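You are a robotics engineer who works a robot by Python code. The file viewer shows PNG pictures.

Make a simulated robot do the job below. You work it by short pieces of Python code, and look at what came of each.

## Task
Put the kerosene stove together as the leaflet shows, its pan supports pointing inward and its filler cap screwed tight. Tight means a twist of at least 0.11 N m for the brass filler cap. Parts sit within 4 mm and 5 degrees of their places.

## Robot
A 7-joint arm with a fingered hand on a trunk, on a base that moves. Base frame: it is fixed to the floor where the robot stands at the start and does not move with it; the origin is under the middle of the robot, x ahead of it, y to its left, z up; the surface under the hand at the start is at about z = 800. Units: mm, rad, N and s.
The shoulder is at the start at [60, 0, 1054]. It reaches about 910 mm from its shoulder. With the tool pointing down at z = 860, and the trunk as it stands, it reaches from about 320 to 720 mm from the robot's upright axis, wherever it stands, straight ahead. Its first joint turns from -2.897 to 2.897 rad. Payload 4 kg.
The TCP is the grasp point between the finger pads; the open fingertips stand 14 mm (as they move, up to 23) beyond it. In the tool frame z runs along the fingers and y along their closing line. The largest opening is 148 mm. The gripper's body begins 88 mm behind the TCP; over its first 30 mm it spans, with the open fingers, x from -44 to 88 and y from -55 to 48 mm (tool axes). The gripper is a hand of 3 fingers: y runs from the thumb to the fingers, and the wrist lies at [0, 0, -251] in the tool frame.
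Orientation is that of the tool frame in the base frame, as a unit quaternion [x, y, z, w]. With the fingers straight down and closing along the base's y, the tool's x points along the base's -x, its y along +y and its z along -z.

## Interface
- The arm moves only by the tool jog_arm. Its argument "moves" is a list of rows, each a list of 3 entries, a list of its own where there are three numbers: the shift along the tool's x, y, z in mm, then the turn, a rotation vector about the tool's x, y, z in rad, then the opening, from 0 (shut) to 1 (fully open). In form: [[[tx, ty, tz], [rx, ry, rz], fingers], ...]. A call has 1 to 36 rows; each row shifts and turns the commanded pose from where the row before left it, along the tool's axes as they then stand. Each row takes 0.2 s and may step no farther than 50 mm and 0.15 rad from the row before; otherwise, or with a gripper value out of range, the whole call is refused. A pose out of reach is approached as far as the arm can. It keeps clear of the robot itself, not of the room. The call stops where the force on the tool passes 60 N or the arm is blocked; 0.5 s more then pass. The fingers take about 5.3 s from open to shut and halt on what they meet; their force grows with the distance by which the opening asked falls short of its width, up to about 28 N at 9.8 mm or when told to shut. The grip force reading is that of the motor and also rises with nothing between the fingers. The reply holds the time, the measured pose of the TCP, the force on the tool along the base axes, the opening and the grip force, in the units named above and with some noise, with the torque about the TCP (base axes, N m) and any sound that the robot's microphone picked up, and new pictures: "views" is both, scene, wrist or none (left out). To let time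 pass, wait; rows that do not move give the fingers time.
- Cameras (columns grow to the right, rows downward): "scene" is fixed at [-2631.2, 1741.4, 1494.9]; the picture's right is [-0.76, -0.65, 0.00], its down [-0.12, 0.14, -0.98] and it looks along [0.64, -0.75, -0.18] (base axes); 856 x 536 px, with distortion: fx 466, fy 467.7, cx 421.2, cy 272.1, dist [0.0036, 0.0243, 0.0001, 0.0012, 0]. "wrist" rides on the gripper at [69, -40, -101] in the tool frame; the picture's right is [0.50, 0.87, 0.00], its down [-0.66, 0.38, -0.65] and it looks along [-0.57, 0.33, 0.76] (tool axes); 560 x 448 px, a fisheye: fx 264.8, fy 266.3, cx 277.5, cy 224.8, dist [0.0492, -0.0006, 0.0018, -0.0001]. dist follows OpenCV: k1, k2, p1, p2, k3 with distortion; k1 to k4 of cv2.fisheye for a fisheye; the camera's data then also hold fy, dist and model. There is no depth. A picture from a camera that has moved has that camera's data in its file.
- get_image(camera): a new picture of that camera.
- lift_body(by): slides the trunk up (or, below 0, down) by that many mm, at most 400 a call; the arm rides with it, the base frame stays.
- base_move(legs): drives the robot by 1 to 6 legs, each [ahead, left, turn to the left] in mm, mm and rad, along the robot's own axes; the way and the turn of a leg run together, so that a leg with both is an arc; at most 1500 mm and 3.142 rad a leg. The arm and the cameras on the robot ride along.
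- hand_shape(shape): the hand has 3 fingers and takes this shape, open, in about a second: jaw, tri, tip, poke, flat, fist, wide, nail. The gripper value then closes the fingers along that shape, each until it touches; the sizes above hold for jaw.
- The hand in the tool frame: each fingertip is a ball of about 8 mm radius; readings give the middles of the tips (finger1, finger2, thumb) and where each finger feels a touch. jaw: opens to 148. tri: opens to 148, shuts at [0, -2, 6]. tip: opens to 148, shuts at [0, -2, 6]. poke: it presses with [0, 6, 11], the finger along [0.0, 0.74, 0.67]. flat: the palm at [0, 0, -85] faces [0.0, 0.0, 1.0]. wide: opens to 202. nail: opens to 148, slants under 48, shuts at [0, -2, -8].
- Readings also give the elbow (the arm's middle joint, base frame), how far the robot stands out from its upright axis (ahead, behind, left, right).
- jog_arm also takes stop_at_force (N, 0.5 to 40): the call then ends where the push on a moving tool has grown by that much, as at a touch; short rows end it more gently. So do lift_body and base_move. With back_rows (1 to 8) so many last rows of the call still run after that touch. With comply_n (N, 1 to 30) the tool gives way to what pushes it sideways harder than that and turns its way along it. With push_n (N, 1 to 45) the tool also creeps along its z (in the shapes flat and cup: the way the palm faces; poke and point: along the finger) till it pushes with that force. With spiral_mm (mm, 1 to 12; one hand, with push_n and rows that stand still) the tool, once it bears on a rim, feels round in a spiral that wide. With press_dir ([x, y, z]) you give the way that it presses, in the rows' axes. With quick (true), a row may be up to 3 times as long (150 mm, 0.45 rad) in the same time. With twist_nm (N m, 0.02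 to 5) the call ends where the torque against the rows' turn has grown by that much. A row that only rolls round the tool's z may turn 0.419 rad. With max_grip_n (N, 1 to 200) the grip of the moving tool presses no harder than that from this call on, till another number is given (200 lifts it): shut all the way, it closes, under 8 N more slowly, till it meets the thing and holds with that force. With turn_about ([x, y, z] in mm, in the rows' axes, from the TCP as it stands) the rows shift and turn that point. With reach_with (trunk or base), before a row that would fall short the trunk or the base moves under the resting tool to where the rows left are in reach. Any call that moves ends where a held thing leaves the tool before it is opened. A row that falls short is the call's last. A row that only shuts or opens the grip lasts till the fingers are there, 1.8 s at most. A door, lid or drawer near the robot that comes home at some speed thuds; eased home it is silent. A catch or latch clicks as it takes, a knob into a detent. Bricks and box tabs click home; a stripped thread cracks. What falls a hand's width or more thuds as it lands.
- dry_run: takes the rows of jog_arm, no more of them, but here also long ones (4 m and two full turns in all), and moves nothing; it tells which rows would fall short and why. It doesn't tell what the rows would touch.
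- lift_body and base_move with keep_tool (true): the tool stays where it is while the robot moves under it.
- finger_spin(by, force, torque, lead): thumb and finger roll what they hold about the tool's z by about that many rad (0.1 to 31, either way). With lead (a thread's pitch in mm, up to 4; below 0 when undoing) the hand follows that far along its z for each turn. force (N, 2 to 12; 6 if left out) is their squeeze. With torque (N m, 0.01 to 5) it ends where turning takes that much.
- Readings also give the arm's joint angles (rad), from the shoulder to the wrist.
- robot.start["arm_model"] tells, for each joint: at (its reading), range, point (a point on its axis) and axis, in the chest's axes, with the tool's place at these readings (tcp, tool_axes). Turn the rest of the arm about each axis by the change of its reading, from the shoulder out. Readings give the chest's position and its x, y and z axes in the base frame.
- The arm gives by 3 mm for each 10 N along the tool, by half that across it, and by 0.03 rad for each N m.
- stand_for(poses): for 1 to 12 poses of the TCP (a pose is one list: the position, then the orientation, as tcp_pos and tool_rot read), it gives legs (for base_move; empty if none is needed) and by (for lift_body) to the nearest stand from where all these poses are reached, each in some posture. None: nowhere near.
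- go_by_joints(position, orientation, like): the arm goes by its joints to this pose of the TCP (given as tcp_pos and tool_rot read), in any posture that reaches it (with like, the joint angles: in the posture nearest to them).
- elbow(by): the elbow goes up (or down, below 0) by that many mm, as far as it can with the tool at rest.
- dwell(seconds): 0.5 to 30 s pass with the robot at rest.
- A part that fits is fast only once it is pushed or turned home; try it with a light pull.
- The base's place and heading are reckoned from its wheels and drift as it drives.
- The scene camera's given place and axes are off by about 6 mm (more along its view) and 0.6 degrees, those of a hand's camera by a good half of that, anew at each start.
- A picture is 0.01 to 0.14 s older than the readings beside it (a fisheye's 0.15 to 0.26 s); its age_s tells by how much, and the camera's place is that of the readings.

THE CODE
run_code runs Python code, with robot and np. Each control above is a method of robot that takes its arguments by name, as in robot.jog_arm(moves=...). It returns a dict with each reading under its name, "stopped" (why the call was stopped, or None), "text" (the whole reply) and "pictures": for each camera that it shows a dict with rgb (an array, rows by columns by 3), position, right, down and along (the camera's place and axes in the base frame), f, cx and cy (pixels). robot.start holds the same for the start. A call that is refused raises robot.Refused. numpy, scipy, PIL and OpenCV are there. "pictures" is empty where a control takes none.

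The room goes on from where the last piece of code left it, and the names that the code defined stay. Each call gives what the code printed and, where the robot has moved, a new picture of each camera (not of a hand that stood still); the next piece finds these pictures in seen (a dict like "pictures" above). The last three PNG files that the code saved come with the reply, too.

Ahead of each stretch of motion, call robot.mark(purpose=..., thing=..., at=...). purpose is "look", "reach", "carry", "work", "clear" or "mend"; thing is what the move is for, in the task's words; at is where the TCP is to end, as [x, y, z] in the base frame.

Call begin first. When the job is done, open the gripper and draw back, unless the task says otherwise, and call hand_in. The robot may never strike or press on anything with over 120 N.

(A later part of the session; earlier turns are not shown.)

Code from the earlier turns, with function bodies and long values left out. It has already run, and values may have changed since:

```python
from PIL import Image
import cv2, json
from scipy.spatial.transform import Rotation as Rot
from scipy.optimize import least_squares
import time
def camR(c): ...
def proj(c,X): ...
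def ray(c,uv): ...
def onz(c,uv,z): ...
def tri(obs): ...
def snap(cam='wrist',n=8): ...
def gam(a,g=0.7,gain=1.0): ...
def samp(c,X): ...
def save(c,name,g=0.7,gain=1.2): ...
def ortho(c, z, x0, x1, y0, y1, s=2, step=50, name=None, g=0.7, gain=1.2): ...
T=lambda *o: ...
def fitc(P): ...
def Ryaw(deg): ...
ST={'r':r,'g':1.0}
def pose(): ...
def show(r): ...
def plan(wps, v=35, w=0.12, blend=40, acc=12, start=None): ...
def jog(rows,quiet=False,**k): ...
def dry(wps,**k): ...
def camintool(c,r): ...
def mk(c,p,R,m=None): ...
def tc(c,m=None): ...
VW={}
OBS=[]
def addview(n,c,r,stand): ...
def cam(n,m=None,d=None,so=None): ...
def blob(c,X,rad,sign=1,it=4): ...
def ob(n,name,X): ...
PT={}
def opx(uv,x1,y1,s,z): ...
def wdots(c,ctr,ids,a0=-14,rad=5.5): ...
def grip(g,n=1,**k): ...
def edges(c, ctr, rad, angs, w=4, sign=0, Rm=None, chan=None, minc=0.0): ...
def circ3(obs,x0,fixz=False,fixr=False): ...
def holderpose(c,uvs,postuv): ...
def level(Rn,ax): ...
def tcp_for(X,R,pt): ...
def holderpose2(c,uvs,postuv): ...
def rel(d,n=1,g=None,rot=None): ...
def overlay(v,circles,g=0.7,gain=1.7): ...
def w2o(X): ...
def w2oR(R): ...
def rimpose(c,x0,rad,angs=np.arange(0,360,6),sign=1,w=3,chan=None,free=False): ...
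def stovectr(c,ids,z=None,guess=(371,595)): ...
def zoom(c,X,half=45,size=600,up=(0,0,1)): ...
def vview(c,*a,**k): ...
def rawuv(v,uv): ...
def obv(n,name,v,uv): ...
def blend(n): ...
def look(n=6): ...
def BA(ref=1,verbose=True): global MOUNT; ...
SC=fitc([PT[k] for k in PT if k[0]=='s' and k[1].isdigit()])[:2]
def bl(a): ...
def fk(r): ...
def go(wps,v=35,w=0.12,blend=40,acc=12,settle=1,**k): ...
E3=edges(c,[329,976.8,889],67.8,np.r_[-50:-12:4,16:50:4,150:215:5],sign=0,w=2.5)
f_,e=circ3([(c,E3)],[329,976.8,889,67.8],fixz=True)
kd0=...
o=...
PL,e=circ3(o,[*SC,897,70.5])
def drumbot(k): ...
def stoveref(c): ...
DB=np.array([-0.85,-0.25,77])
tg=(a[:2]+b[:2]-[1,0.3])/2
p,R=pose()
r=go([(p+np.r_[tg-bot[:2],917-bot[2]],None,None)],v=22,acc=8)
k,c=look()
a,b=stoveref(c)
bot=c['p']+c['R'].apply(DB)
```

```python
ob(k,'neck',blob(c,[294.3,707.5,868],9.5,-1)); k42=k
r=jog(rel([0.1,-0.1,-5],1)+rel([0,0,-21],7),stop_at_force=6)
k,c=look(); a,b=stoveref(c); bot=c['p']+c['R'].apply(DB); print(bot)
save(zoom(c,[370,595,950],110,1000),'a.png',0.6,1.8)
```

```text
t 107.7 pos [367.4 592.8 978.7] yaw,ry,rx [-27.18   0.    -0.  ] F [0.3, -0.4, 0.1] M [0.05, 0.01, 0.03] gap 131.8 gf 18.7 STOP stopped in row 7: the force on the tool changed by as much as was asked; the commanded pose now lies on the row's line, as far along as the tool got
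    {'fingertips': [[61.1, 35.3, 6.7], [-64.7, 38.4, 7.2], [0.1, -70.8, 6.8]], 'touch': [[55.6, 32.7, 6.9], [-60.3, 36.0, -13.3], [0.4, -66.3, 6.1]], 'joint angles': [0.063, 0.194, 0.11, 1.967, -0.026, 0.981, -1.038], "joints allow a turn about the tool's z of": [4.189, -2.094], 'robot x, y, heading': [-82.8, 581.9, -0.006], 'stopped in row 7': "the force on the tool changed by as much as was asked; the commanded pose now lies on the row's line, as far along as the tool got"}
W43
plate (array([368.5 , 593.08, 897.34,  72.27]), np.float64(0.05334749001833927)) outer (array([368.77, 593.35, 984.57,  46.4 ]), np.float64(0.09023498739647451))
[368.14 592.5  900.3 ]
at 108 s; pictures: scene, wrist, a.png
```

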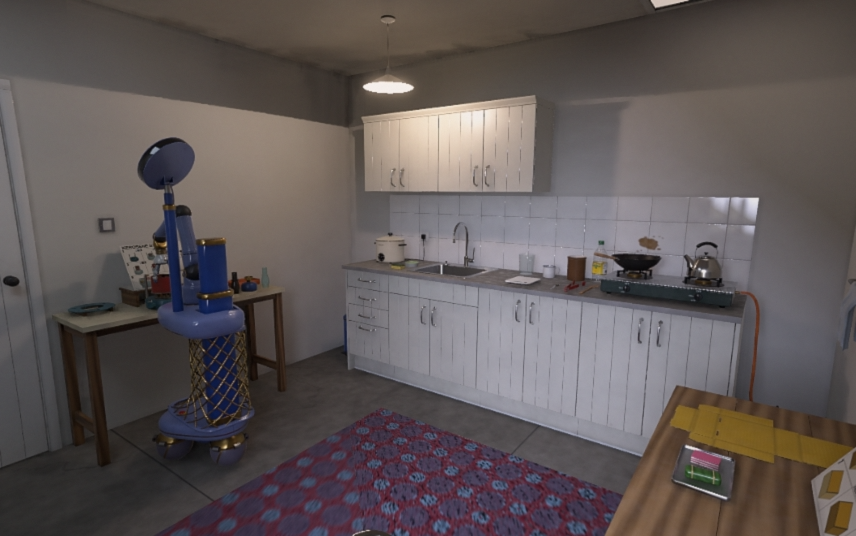

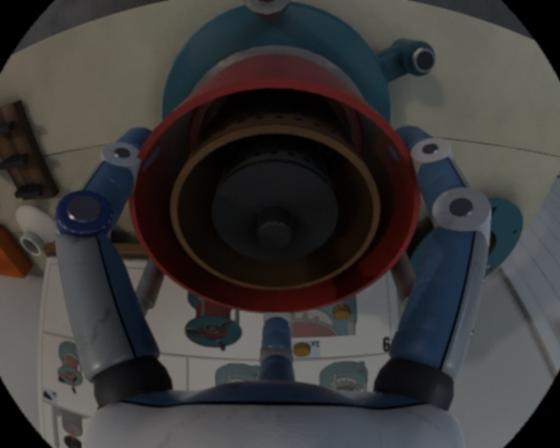

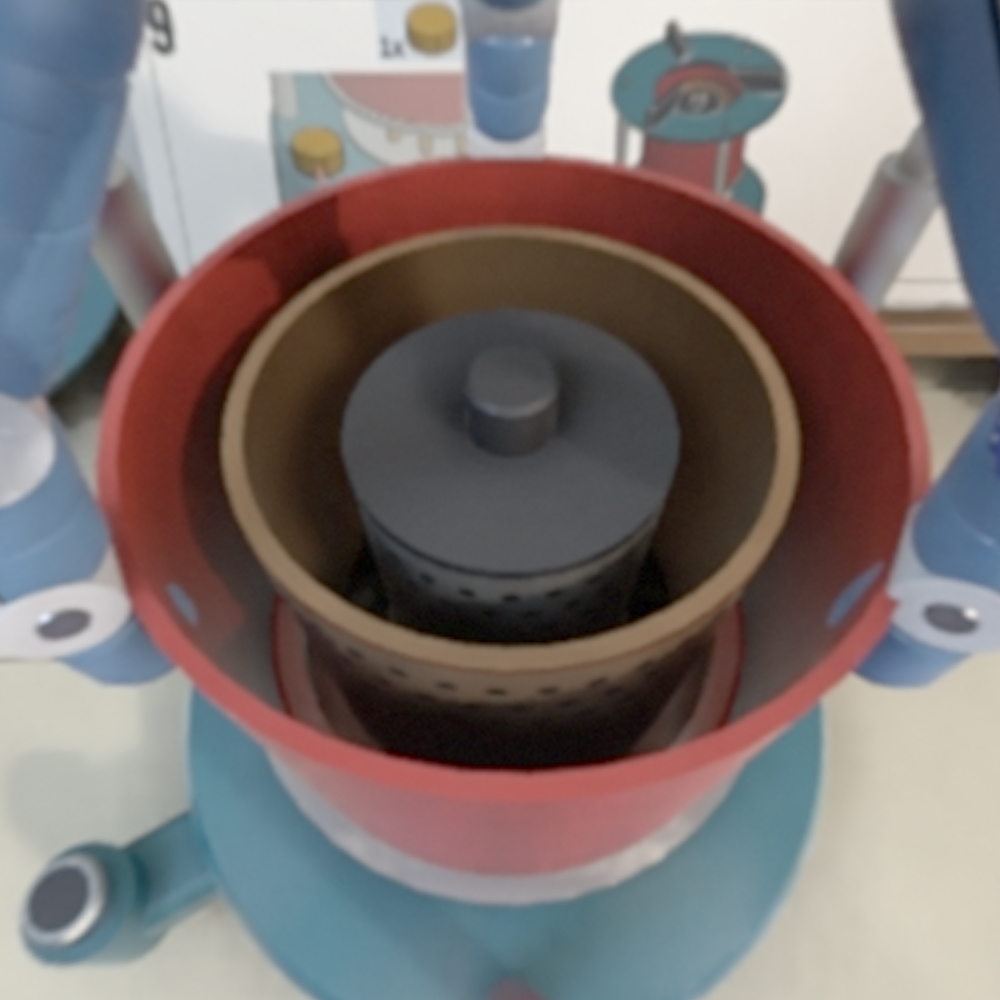

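```python
robot.mark(purpose='clear',thing='red drum',at=[367,593,1060])
r=grip(1.0,quiet=True)
p,R=pose()
r=go([([p[0],p[1],1062],None,None)],v=30,acc=10)
k44,c44=look(10)
print('drum',circ3([(c44,edges(c44,[368.5,593.2,989],64.2,np.arange(0,360,8),sign=1,w=3,chan=[1,1,1]))],[*SC,989,64.2],fixz=True)); stoveref(c44)
LEG={'N':PT['shN'],'L':PT['shL'],'R':3*np.r_[SC,998]-PT['shN']-PT['shL']}; print(LEG)
ZV={}
rows=[]
for n in(k44,'W34',k42):
    row=[]
    for kk,X in LEG.items():
        v=zoom(cam(n),X+[0,0,4],16,480); ZV[n,kk]=v; row.append(overlay(v,[(X,7),(X+[0,0,10],2.4)],0.7,2))
    rows.append(np.hstack(row))
Image.fromarray(np.vstack(rows)).save('a.png')
```

```text
t 110.5 pos [ 366.1  594.5 1061. ] yaw,ry,rx [-27.18  -0.11  -0.03] F [-0.3, -0.4, 0.4] M [0.04, -0.01, -0.03] gap 147.9 gf 0.1 STOP None
    {'fingertips': [[70.7, 41.3, 5.9], [-72.0, 40.7, 5.8], [0.2, -82.7, 5.6]], 'joint angles': [0.066, 0.103, 0.112, 1.803, -0.014, 1.23, -1.049], "joints allow a turn about the tool's z of": [4.014, -1.92], 'robot x, y, heading': [-82.8, 581.9, -0.006]}
W44
drum (array([367.73, 594.28, 989.  ,  64.81]), np.float64(0.17753347781281548))
plate (array([366.9 , 594.05, 897.34,  72.27]), np.float64(0.060849979867640513)) outer (array([367.99, 594.3 , 981.72,  46.4 ]), np.float64(0.14597716277830486))
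{'N': array([275.03, 589.58, 997.77]), 'L': array([410.68, 679.28, 998.47]), 'R': array([422.83, 515.39, 997.75])}
at 111 s; pictures: scene, wrist, a.png
```

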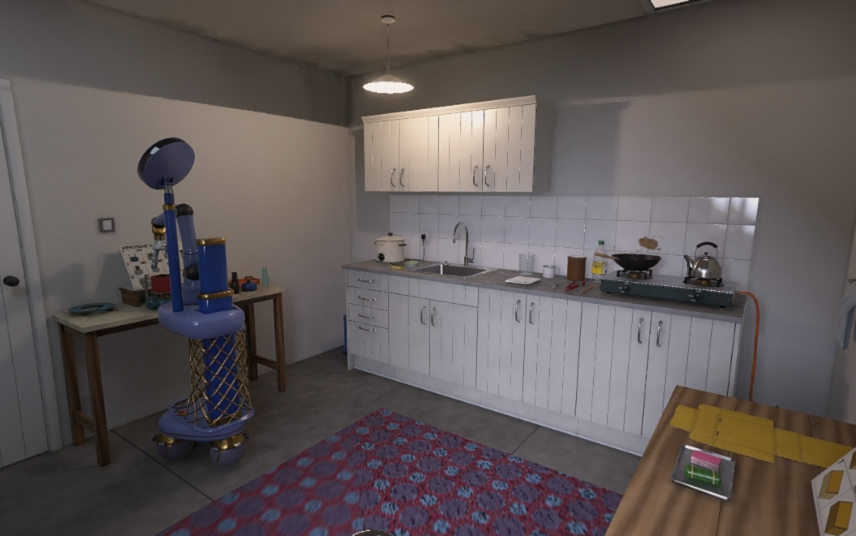

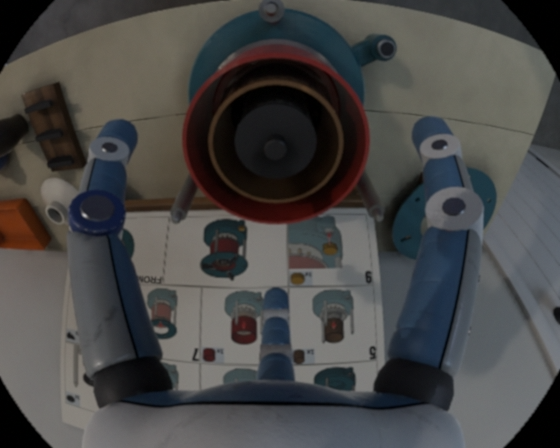

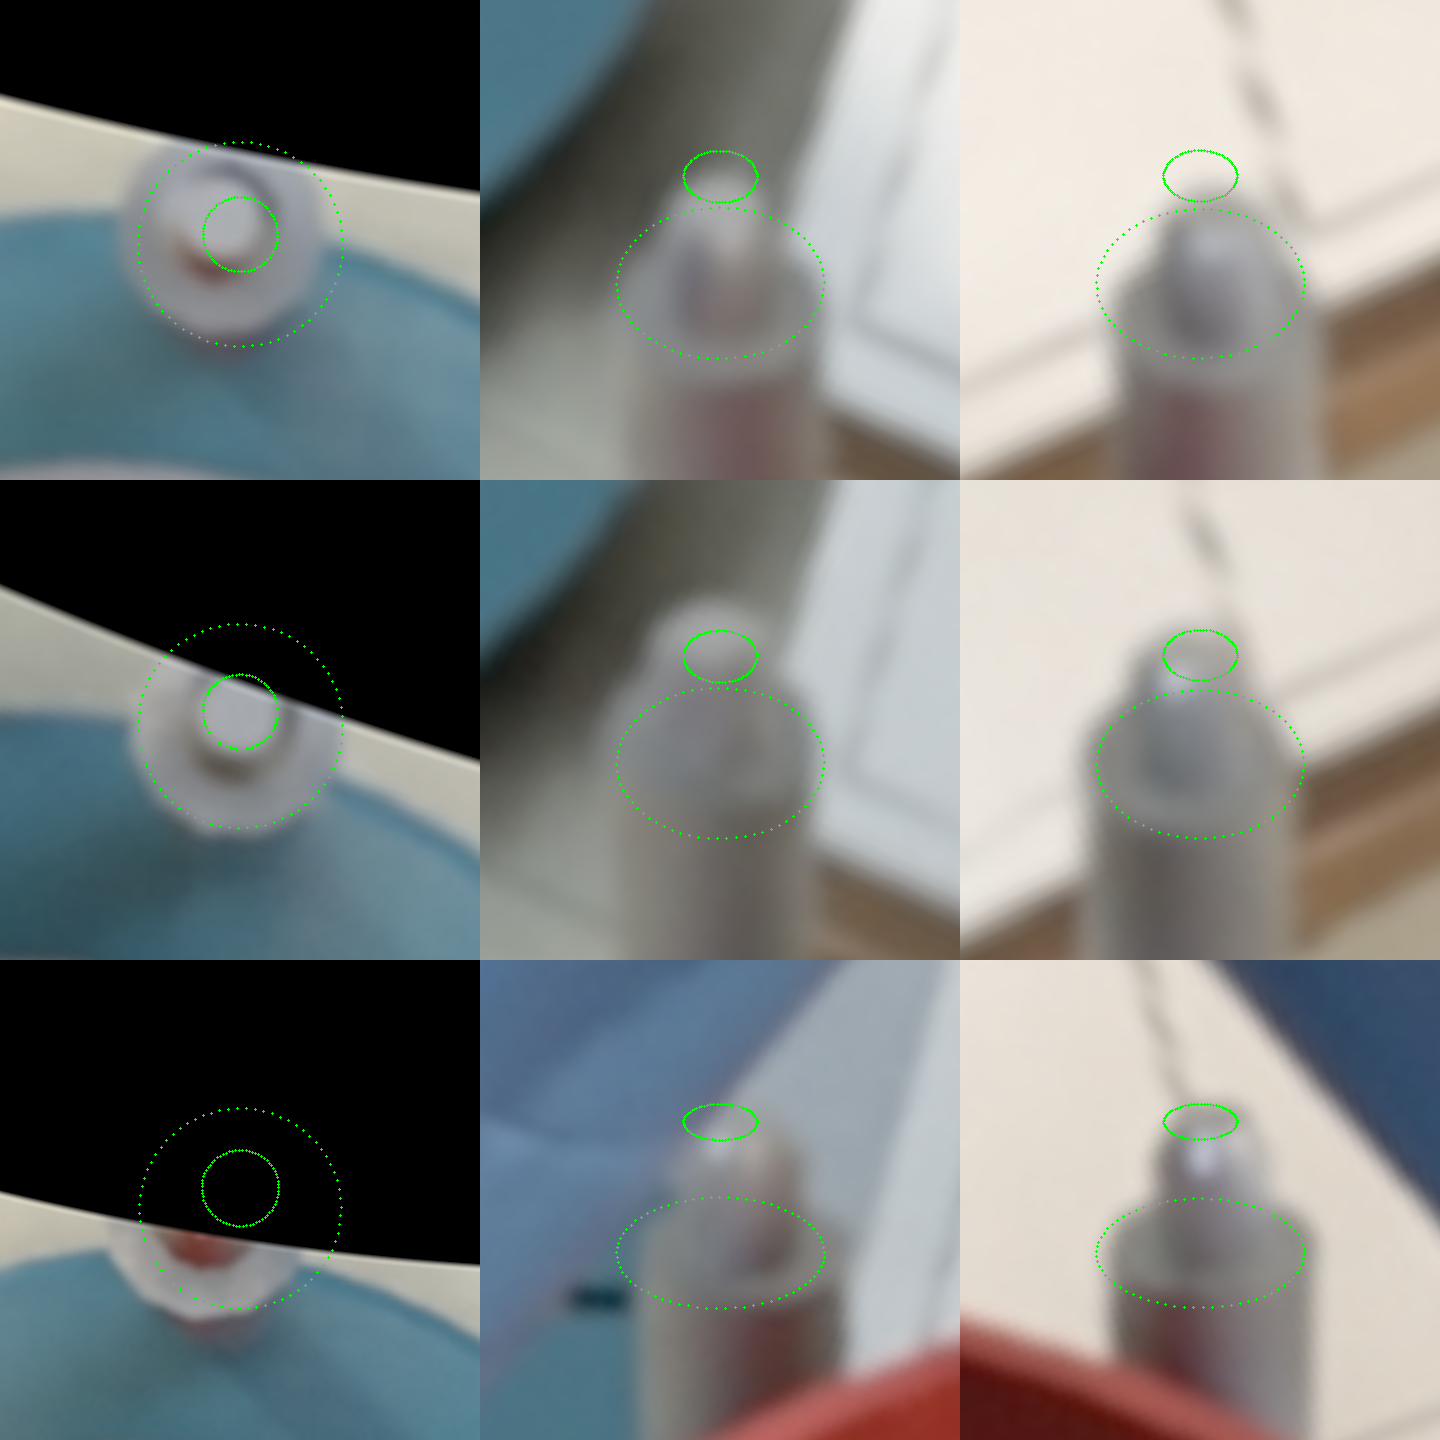

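```python
for n,d in((k44,{'N':(223,232),'L':(242,303),'R':(258,315)}),('W34',{'N':(235,252),'L':(230,268),'R':(222,280)}),(k42,{'N':(209,255),'L':(258,293),'R':(250,284)})):
    for kk,uv in d.items(): obv(n,'sh'+kk,ZV[n,kk],uv)
ob(k44,'neck',blob(c44,[293,708,868],9.5,-1))
for n in('W32','W33','W43','W31'): ob(n,'neck',blob(cam(n),[294,708.5,868],9.5,-1))
BA()
# leaflet plane
P1=T((cam('W10'),(341,244)),(cam('W44'),(378,211)),(cam('W15'),(439,49)));P2=T((cam('W10'),(43,133)),(cam('W11'),(246,172)),(cam('W0'),(308,195)));P3=T((cam('W7'),(73,366)),(cam('W35'),(88,433)))
print(P1,P2,P3)
LO=P1[0]; LU=(P2[0]-P1[0]); LW=np.linalg.norm(LU); LU/=LW; LV=P3[0]-LO; LV-=LU*(LV@LU); LH=np.linalg.norm(LV); LV/=LH; print(LW,LH,LU,LV)
def leaf(c,s=2):
    u,v=np.meshgrid(np.arange(-10,LW+10,1/s),np.arange(LH+10,-10,-1/s)); return samp(c,LO+u[...,None]*LU+v[...,None]*LV)
save(np.vstack([np.hstack([leaf(cam(n)) for n in ns]) for ns in(('W44','W10'),('W15','W11'),('W28','W25'))]),'a.png')
```

```text
mount [ 2.34  0.74 -0.02] [-0.23 -0.07  0.25] stands {0: ([-2.3, -1.8], -0.22), 2: ([-0.3, -1.2], -0.23), 3: ([0.5, 0.4], -0.17), 1: ([0.0, 0.0], 0.0)} max d 2.09
(array([475.4 , 721.29, 912.23]), [array([1.4, 1.8]), array([-4. , -0.4]), array([-0.1, -3.1])]) (array([507.69, 301.94, 901.  ]), [array([ 0.4, -0.8]), array([-1. ,  0.5]), array([0.4, 0.3])]) (array([ 621.69,  730.7 , 1160.06]), [array([ 0.3, -2.1]), array([0. , 1.4])])
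420.74666431058404 287.89428935987183 [ 0.08 -1.   -0.03] [0.51 0.02 0.86]
at 111 s; pictures: a.png
```

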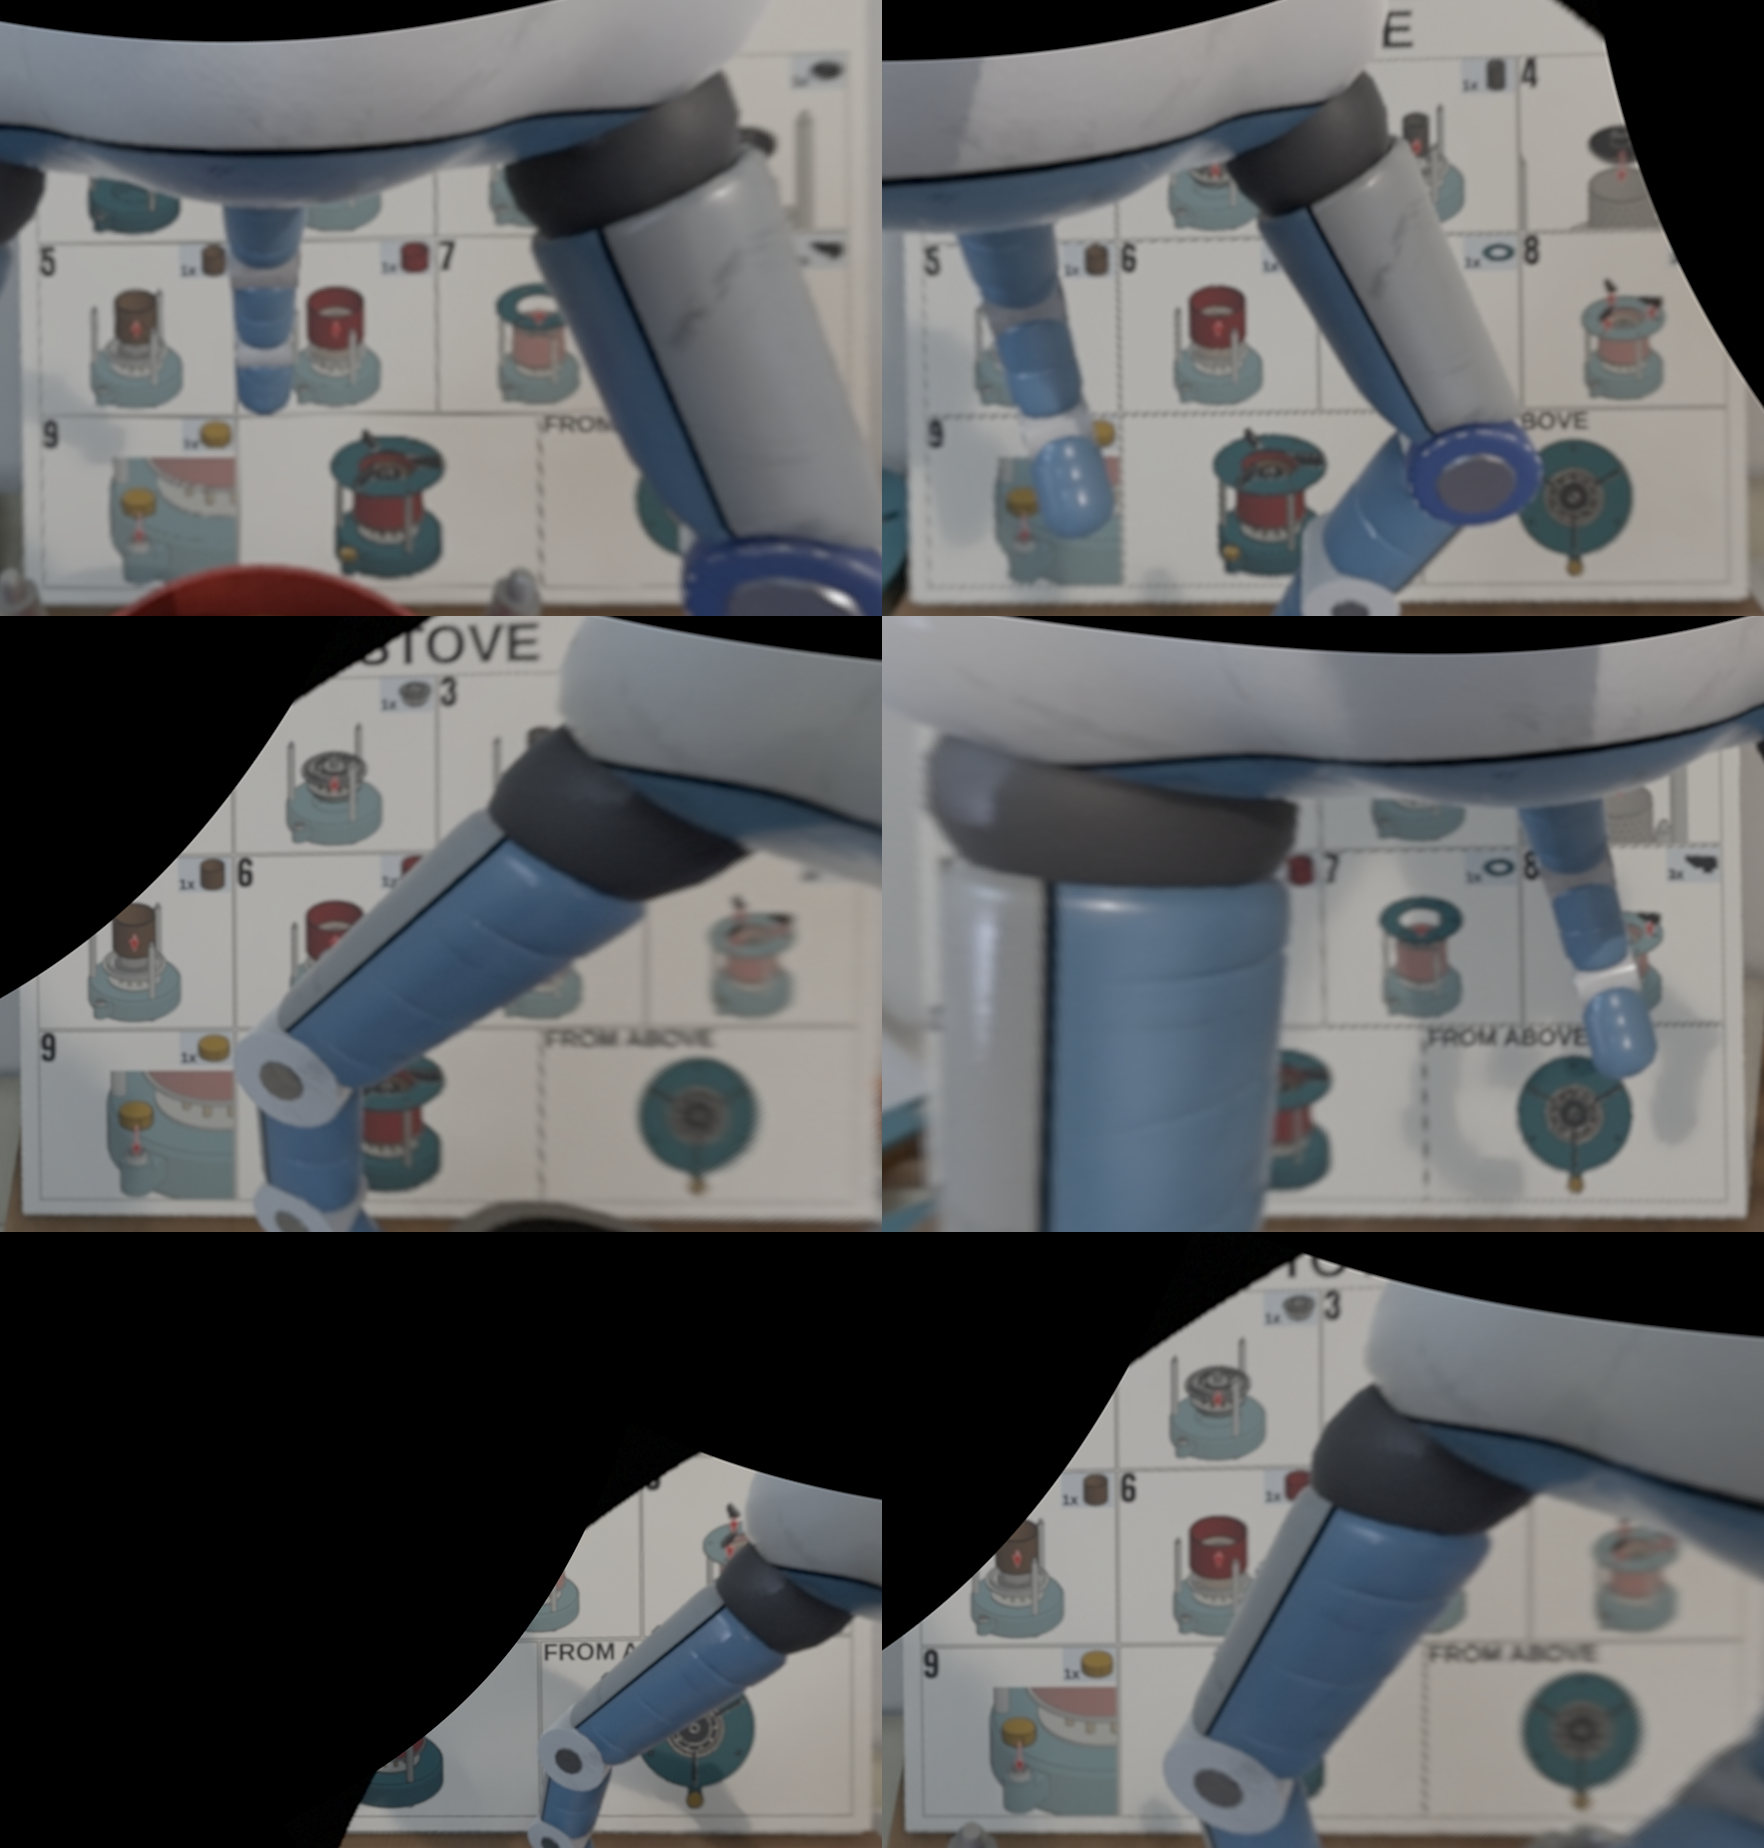

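```python
KP=[('W44',48,263,18),('W44',51,435,18),('W44',205,260,20),('W44',212,434,20),('W44',138,503,24),('W44',414,257,20),('W44',447,255,18),('W44',137,318,34),('W44',335,315,34),('W44',388,465,40),('W44',352,545,18),
('W10',247,258,18),('W10',649,250,18),('W10',612,252,20),('W10',630,74,28),('W10',740,315,40),('W10',698,497,34),('W10',693,562,20),('W15',334,160,40),('W15',432,77,28),('W15',500,28,22),('W11',590,422,22),('W11',540,312,42)]
LEAF0=(LO.copy(),LU.copy(),LV.copy())
def lX(u,v): return LO+(u/2-10)*LU+(LH+10-v/2)*LV
_lf={n:cv2.GaussianBlur(leaf(cam(n)),(0,0),1.5) for n in('W44','W10','W15','W11')}
TPL=[_lf[n][v-h:v+h+1,u-h:u+h+1].copy() for n,u,v,h in KP]
def leafobs(n,thr=0.93):
    c=cam(n); L=cv2.GaussianBlur(leaf(c),(0,0),1.5); L=cv2.copyMakeBorder(L,30,30,30,30,cv2.BORDER_CONSTANT); got=[]
    OBS[:]=[o for o in OBS if not(o[0]==n and o[1][0]=='f' and o[1][1:].isdigit())]
    for i,((_,u,v,h),tp) in enumerate(zip(KP,TPL)):
        m=14; M=cv2.matchTemplate(L[v-h-m+30:v+h+m+31,u-h-m+30:u+h+m+31],tp,cv2.TM_CCOEFF_NORMED); M=np.nan_to_num(M); y,x=np.unravel_index(M.argmax(),M.shape)
        if M[y,x]>thr and 0<x<2*m and 0<y<2*m:
            dx=0.5*(M[y,x-1]-M[y,x+1])/(M[y,x-1]-2*M[y,x]+M[y,x+1]); dy=0.5*(M[y-1,x]-M[y+1,x])/(M[y-1,x]-2*M[y,x]+M[y+1,x])
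            uv=proj(c,lX(u+x+dx-m,v+y+dy-m))
            if np.isfinite(uv).all() and 3<uv[0]<556 and 3<uv[1]<444: OBS.append((n,'f%d'%i,uv)); got.append(i)
    return got
for n in('W0','W1','W7','W8','W10','W11','W15','W17','W26','W31','W33','W35','W41','W42','W43','W44'): print(n,len(leafobs(n)),end='; ')
# drop pictures taken right at the end of a fast rise (they lag)
OBS[:]=[o for o in OBS if o[0] not in('W18','W27','W34','W5')]
def ringobs(n,which):
    c=cam(n)
    for kk,X in(('rslotN',[468,915.5,826]),('rholeR',[515,836.5,826]),('rholeL',[502,1000,826])):
        if kk in which: ob(n,kk,blob(c,X,16 if 'slot' in kk else 8.5,-1))
ringobs('W35',('rslotN','rholeR','rholeL'));ringobs('W38',('rslotN','rholeR','rholeL'));ringobs('W1',('rholeL',))
t0=time.time(); BA(); print(time.time()-t0); print({k:PT[k] for k in PT if k[:2] in('sh','ti','ne') or k[0]=='r'})
SC=fitc([PT[k] for k in PT if k[0]=='s' and k[1].isdigit()])[:2]; print(SC,PT['s3'][2])
X=np.array([PT['sh'+k] for k in 'NLR']); m=X.mean(0); print(m,np.linalg.norm((X-m)[:,:2],axis=1),np.degrees(np.arctan2(X[:,1]-m[1],X[:,0]-m[0]))%120)
```

```text
W0 6; W1 16; W7 7; W8 3; W10 13; W11 6; W15 9; W17 6; W26 5; W31 6; W33 4; W35 7; W41 5; W42 3; W43 3; W44 11; mount [ 2.38  1.12 -0.09] [-0.13 -0.22  0.23] stands {0: ([-2.3, 0.2], -0.18), 2: ([0.3, -0.3], 0.02), 3: ([0.7, 1.3], 0.0), 1: ([0.0, 0.0], 0.0)} max d 1.72
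1.7080564498901367
{'neck': array([293.77, 708.81, 867.25]), 'rslotN': array([466.37, 916.47, 827.46]), 'rholeR': array([513.  , 838.11, 827.74]), 'rholeF': array([649.45, 930.47, 826.64]), 'rslotL': array([ 592.57, 1001.98,  826.98]), 'rbar': array([476.68, 844.92, 797.86]), 'shN': array([275.15, 589.62, 997.75]), 'tipN': array([ 275.33,  589.43, 1007.91]), 'shL': array([410.84, 679.8 , 997.87]), 'shR': array([420.67, 517.08, 998.11]), 'rholeL': array([ 501.08, 1000.6 ,  827.43])}
[369.5  595.03] 905.3317756566767
[368.89 595.5  997.91] [93.92 94.16 93.98] [63.59 63.54 63.44]
at 111 s; pictures: none, as the robot has not moved
```

```python
LC=m.copy(); LA=63.5
robot.mark(purpose='reach',thing='top ring',at=[463,916,831])
dry([(w2o([463.3,916.1,900]),Ryaw(-25.7),None),(w2o([463.3,916.1,830]),None,None),([440,880,1060],None,None),([320,671,1060],Ryaw(-86.5),None),([320,671,1005],None,None)])
r=go([(w2o([410,790,1062]),None,0.8),(w2o([463.3,916.1,960]),Ryaw(-25.7),0.65),(w2o([463.3,916.1,875]),Ryaw(-25.7),0.62)],v=35,acc=12,blend=40)
k45,c45=look(10)
ortho(c45,827.5,420,690,790,1060,s=4,step=20,gain=1.9,name='a.png');
```

```text
every row is in reach
fingertips at the last pose, as now bent (base frame): [[357.0, 745.0, 1000.0], [366.0, 602.0, 1000.0], [238.0, 666.0, 1000.0]]
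t 114.0 pos [464.  914.4 875. ] yaw,ry,rx [-25.77   0.08  -0.34] F [-1.2, 0.0, -0.3] M [0.0, -0.01, 0.0] gap 90.7 gf 0.1 STOP None
    {'fingertips': [[45.2, 27.6, 5.8], [-45.9, 27.2, 5.7], [0.4, -53.7, 6.1]], 'joint angles': [-0.478, 0.902, 0.241, 1.14, -0.215, 1.127, -0.4], "joints allow a turn about the tool's z of": [3.84, -2.967], 'robot x, y, heading': [-82.8, 581.9, -0.006]}
W45
at 114 s; pictures: scene, wrist, a.png
```

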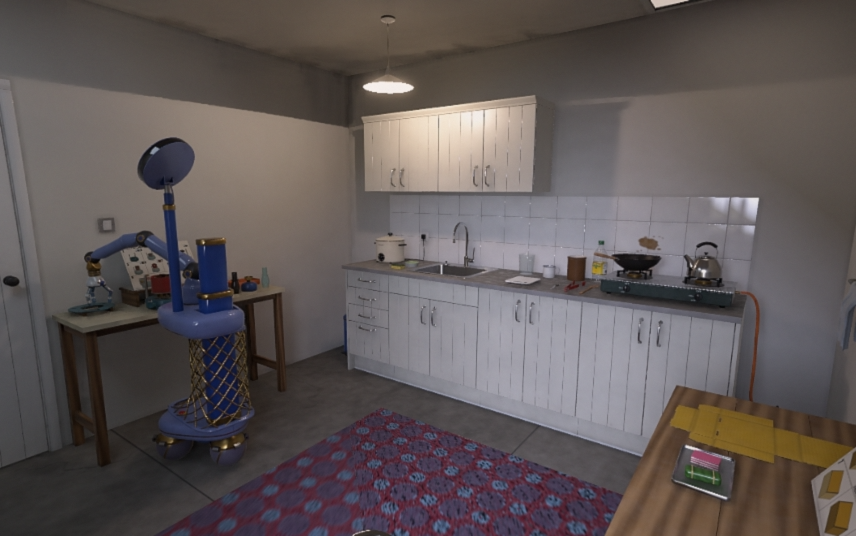

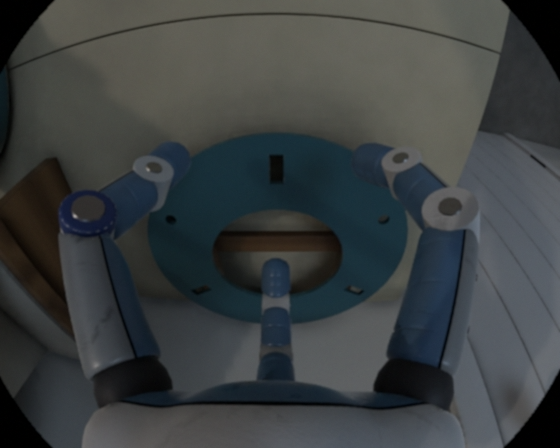

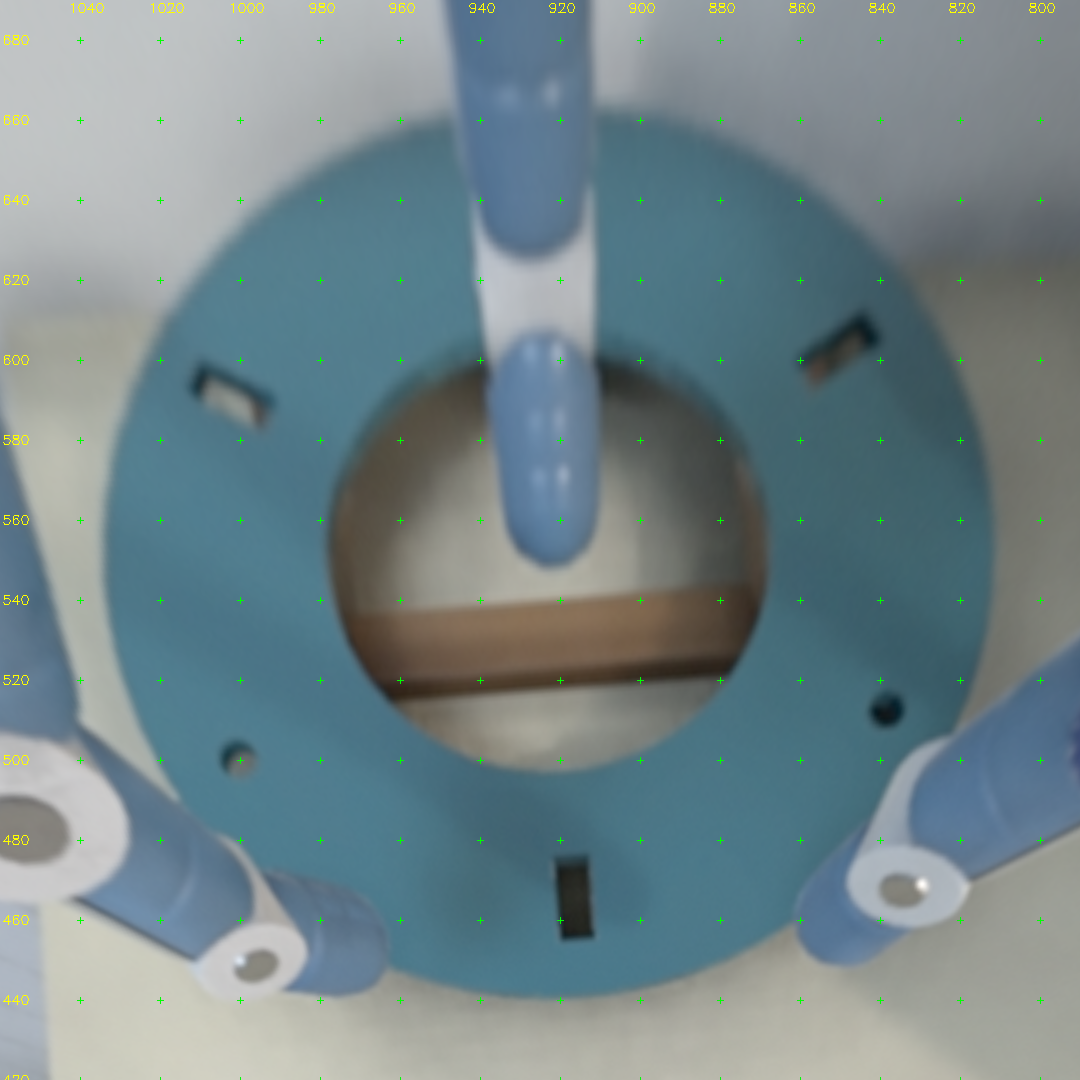

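```python
TE=[1,0,-1]
ro=circ3([(c45,edges(c45,[552.5,923,827.1],111.5,np.r_[20:110:5,165:205:4,255:345:5],sign=1,w=4,chan=[1,0,0]))],[552.5,923,826.3,111.5],fixz=True)
ri=circ3([(c45,edges(c45,[552.5,923,827.1],55,np.r_[145:225:4],sign=-1,w=4,chan=[1,0,0]))],[552.5,923,827.1,55],fixz=True,fixr=True); print(ro,ri,c45['p'])
u=np.array([np.cos(np.radians(4.4)),np.sin(np.radians(4.4))]); tg=(ro[0][:2]+ri[0][:2])/2-90.9*u
p,R=pose(); r=go([(p+np.r_[tg,831.3]-c45['p'],Ryaw(-25.6),0.6)],v=16,acc=6)
k46,c46=look(6)
ro=circ3([(c46,edges(c46,[552.5,923,827.1],ro[0][3],np.r_[20:85:5,172:198:4,285:345:5],sign=1,w=5,chan=[1,0,0]))],ro[0],fixr=True); print(ro,c46['p'],c46['R'].inv().apply(ro[0][:3]-c46['p']))
ortho(c46,827.1,420,690,790,1060,s=4,step=20,gain=1.9,name='a.png');
```

```text
(array([553.87, 922.93, 826.3 , 112.77]), np.float64(0.22053062214041574)) (array([552.54, 922.94, 827.1 ,  55.  ]), np.float64(0.07741455964075428)) [464.5  916.12 875.59]
t 115.4 pos [461.4 915.3 831. ] yaw,ry,rx [-25.77   0.06   0.25] F [-0.3, 0.3, 1.2] M [0.0, 0.0, -0.01] gap 88.7 gf 0.2 STOP None
    {'fingertips': [[45.9, 26.3, 5.5], [-45.3, 25.3, 5.7], [0.0, -53.0, 6.3]], 'joint angles': [-0.476, 0.955, 0.236, 1.185, -0.22, 1.025, -0.393], "joints allow a turn about the tool's z of": [3.84, -2.967], 'robot x, y, heading': [-82.8, 581.9, -0.006]}
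W46
(array([553.06, 922.65, 825.84, 112.77]), np.float64(0.15191193289410876)) [462.18 916.42 831.71] [-79.15  45.11   5.74]
at 115 s; pictures: scene, wrist, a.png
```

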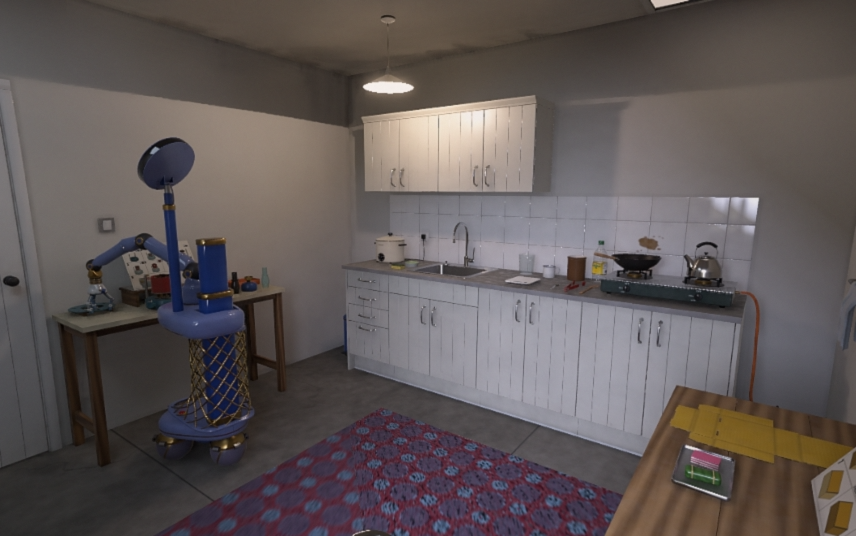

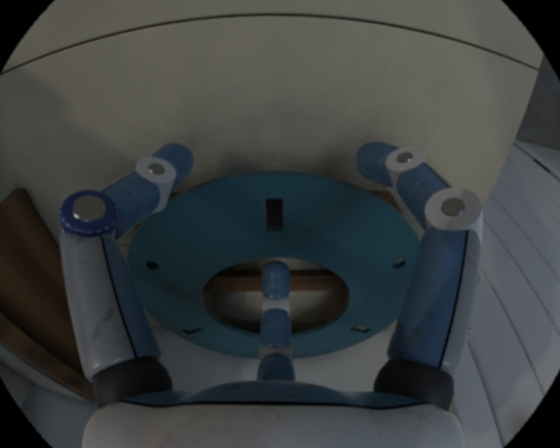

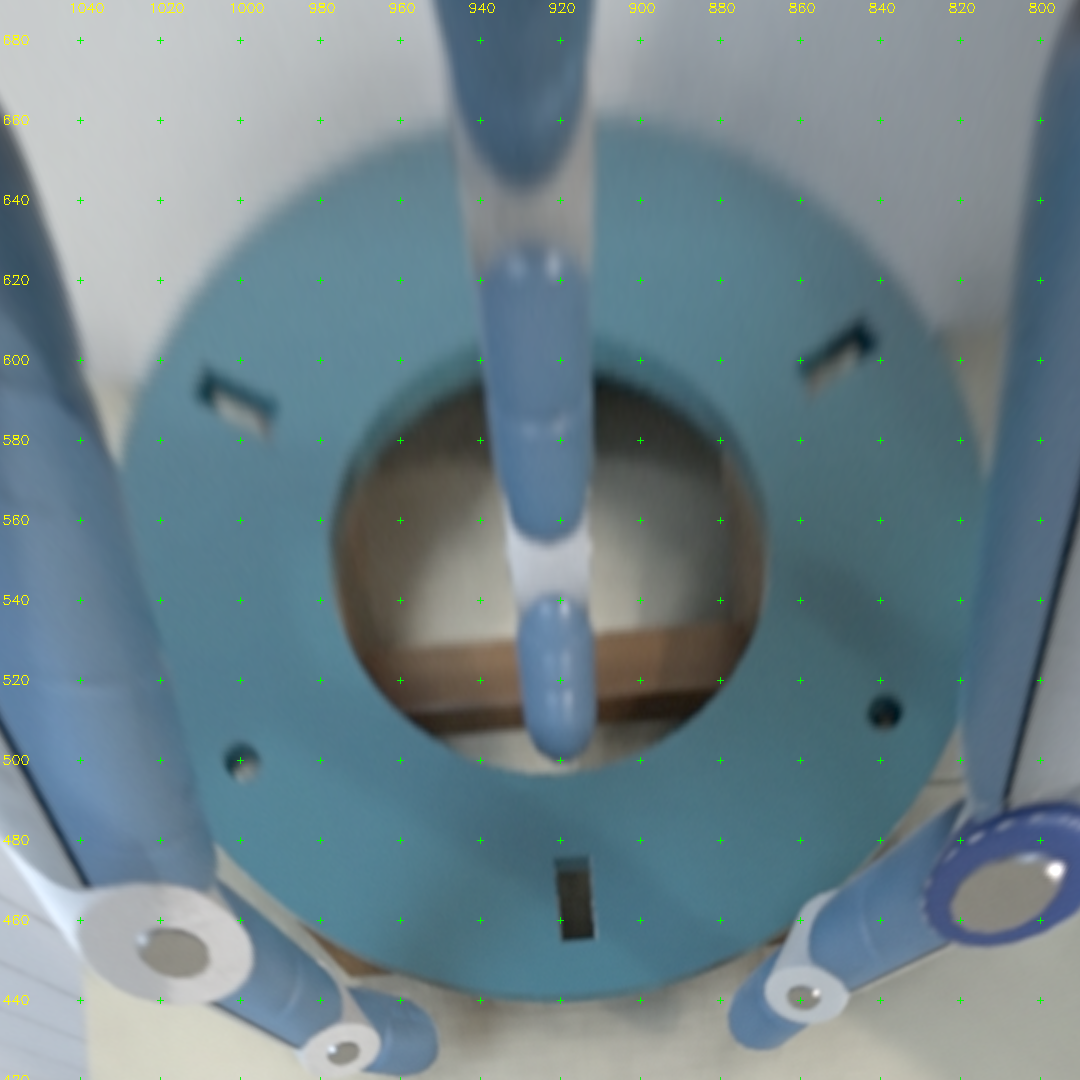

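```python
r=jog(rel([0,0,-1.4],1,g=0.55)+[[[0,0,0],[0,0,0],0.0]],max_grip_n=200)
k47,c47=look(6)
ortho(c47,826,420,690,790,1060,s=4,step=20,gain=1.9,name='a.png');
```

```text
t 117.5 pos [459.7 914.1 830. ] yaw,ry,rx [-25.77  -0.08   0.34] F [-0.2, 0.2, 0.8] M [-0.04, -0.05, 0.05] gap 19.6 gf 28.4 STOP None
    {'fingertips': [[3.9, 1.2, -3.9], [-8.4, 3.1, -1.7], [0.5, -10.3, -1.3]], 'touch': [[30.5, 22.7, -39.0], [-28.2, 16.0, -27.9], [-4.5, -41.1, -39.5]], 'joint angles': [-0.476, 0.955, 0.236, 1.189, -0.222, 1.019, -0.393], "joints allow a turn about the tool's z of": [3.84, -2.967], 'robot x, y, heading': [-82.8, 581.9, -0.006]}
W47
at 117 s; pictures: scene, wrist, a.png
```

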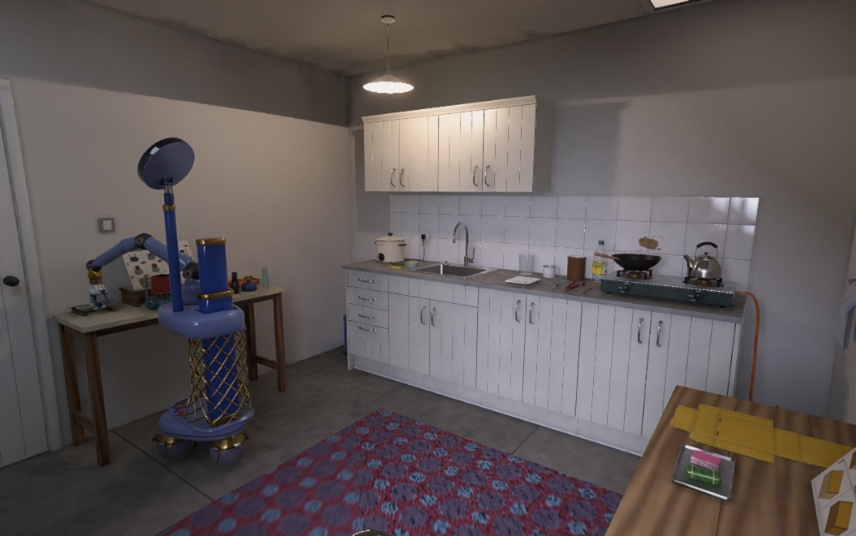

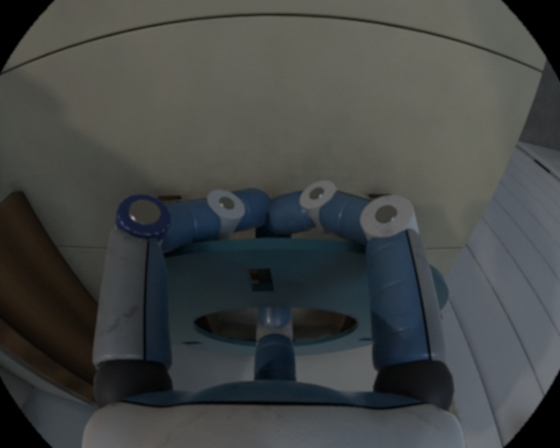

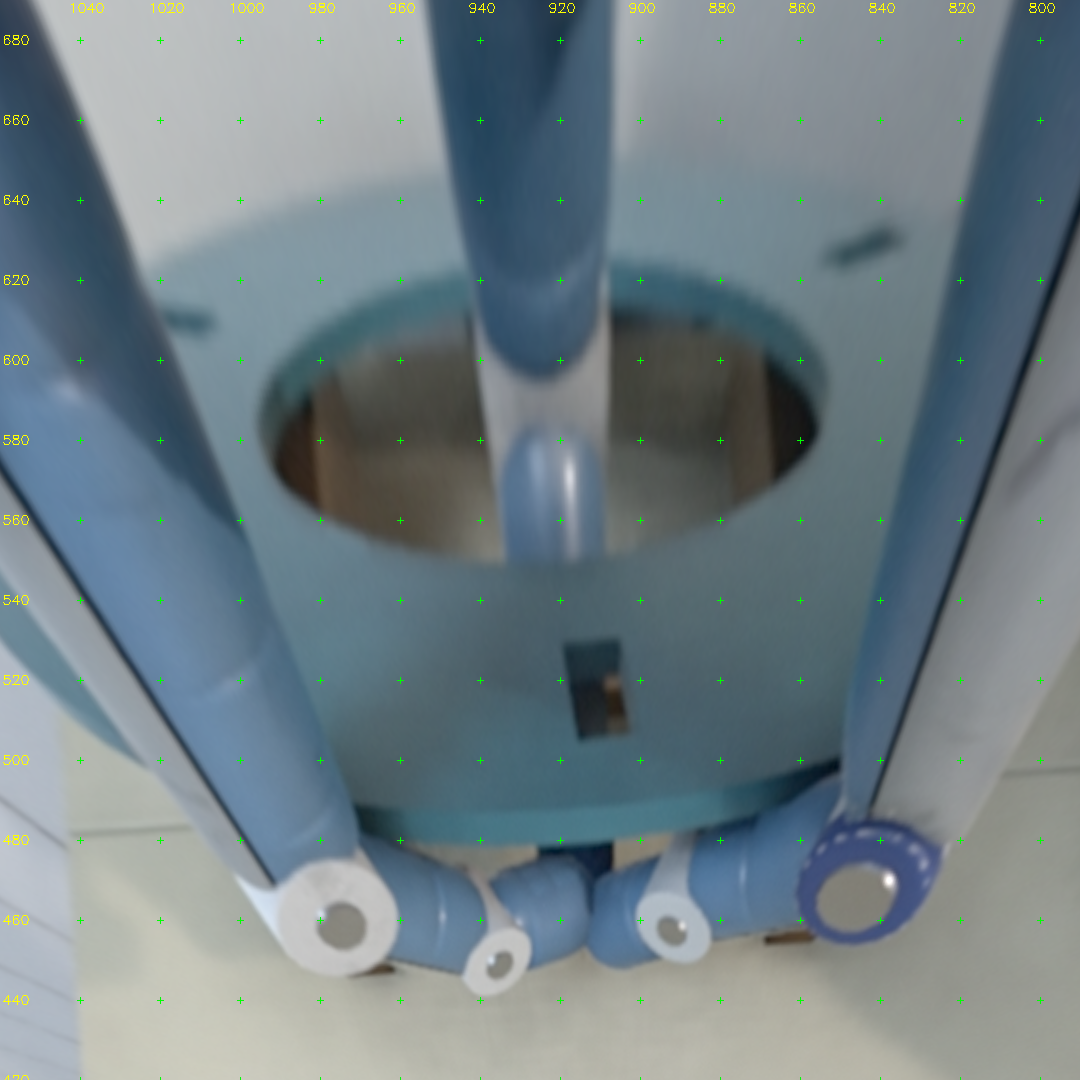

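```python
t=tc(VW[k47]['c'])
def o2uv(c,pts,z=826,x1=690,y1=1060,s=4): return np.array([proj(c,opx(p,x1,y1,s,z)) for p in pts])
sl=o2uv(c47,[(564,644),(620,640),(631,733),(579,741)])
inn=o2uv(c47,[(258,420),(275,470),(330,520),(420,552),(490,562),(640,548),(730,515),(800,455),(829,385),(800,320),(720,277),(640,261),(440,268),(350,302),(285,355)])
out=o2uv(c47,[(370,803),(480,808),(600,800),(720,783),(830,758)])
fs=o2uv(c47,[(862,247),(187,319)])
def ringR(x): return Rot.from_rotvec(x[3:6])*Rot.from_euler('z',-30,degrees=True)
def planehit(t,uv,x):
    R=ringR(x); n=R.apply([0,0,1]); v=ray(t,uv); s=((x[:3]-t['position'])@n)/(v@n); return R.inv().apply(t['position']+v*s[:,None]-x[:3])[:,:2]
SLOT=np.array([[76.7,4.1],[76.7,-4.1],[97.3,-4.1],[97.3,4.1]])
def f(x): return np.r_[(planehit(t,sl,x)-SLOT).ravel(),0.5*(np.linalg.norm(planehit(t,inn,x),axis=1)-55.2),np.linalg.norm(planehit(t,out,x),axis=1)-111.5,0.3*(planehit(t,fs,x)-87*np.array([[-.5,-.866],[-.5,.866]])).ravel()]
s=least_squares(f,[-79,45,-15,0,0,0]); x=s.x; print(x[:3],np.degrees(x[3:]),s.fun)
r=robot.dwell(seconds=0.6); ST['r']=r; show(r)
for tt in r['touch']+[[30.5,22.7,-39.0],[-28.2,16.0,-27.9],[-4.5,-41.1,-39.5]]:
    q=ringR(x).inv().apply(np.array(tt)-x[:3]); print('touch in ring: r',np.hypot(*q[:2]).round(1),'depth',q[2].round(1))
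S=snap('scene',16); save(vview(S,[520,920,830],fov=7,size=(1200,800)),'a.png',gain=1.7)
```

```text
[-76.85  43.56 -17.73] [ 6.15 10.67 -2.99] [ 0.   -0.04  0.53 -0.72  0.54  0.51  0.96  0.1   0.46  0.24  0.3   0.2
  0.32  0.3   0.32 -0.13  0.37  0.88  0.2  -0.7   0.38  0.61  0.42 -0.03
 -0.63 -1.25 -0.9   0.2   0.21 -0.09  0.61 -0.53]
t 118.1 pos [459.7 914.  830.1] yaw,ry,rx [-25.77  -0.08   0.34] F [-0.5, -0.4, 0.1] M [0.05, -0.06, 0.03] gap 13.1 gf 19.6 STOP None
    {'mean force': [-0.33, 0.44, 0.39], 'fingertips': [[2.9, 1.5, -1.0], [-9.5, 3.6, 2.2], [0.4, -8.3, 2.9]], 'touch': [[29.4, 22.7, -39.3], [-28.5, 15.5, -27.7], [-4.7, -39.5, -40.8]], 'joint angles': [-0.476, 0.955, 0.236, 1.19, -0.222, 1.018, -0.393], 'robot x, y, heading': [-82.8, 581.9, -0.006]}
touch in ring: r 110.4 depth 0.6
touch in ring: r 56.7 depth 2.2
touch in ring: r 112.4 depth -0.2
touch in ring: r 111.4 depth 1.1
touch in ring: r 56.8 depth 2.0
touch in ring: r 113.5 depth 1.3
at 118 s; pictures: scene, wrist, a.png
```

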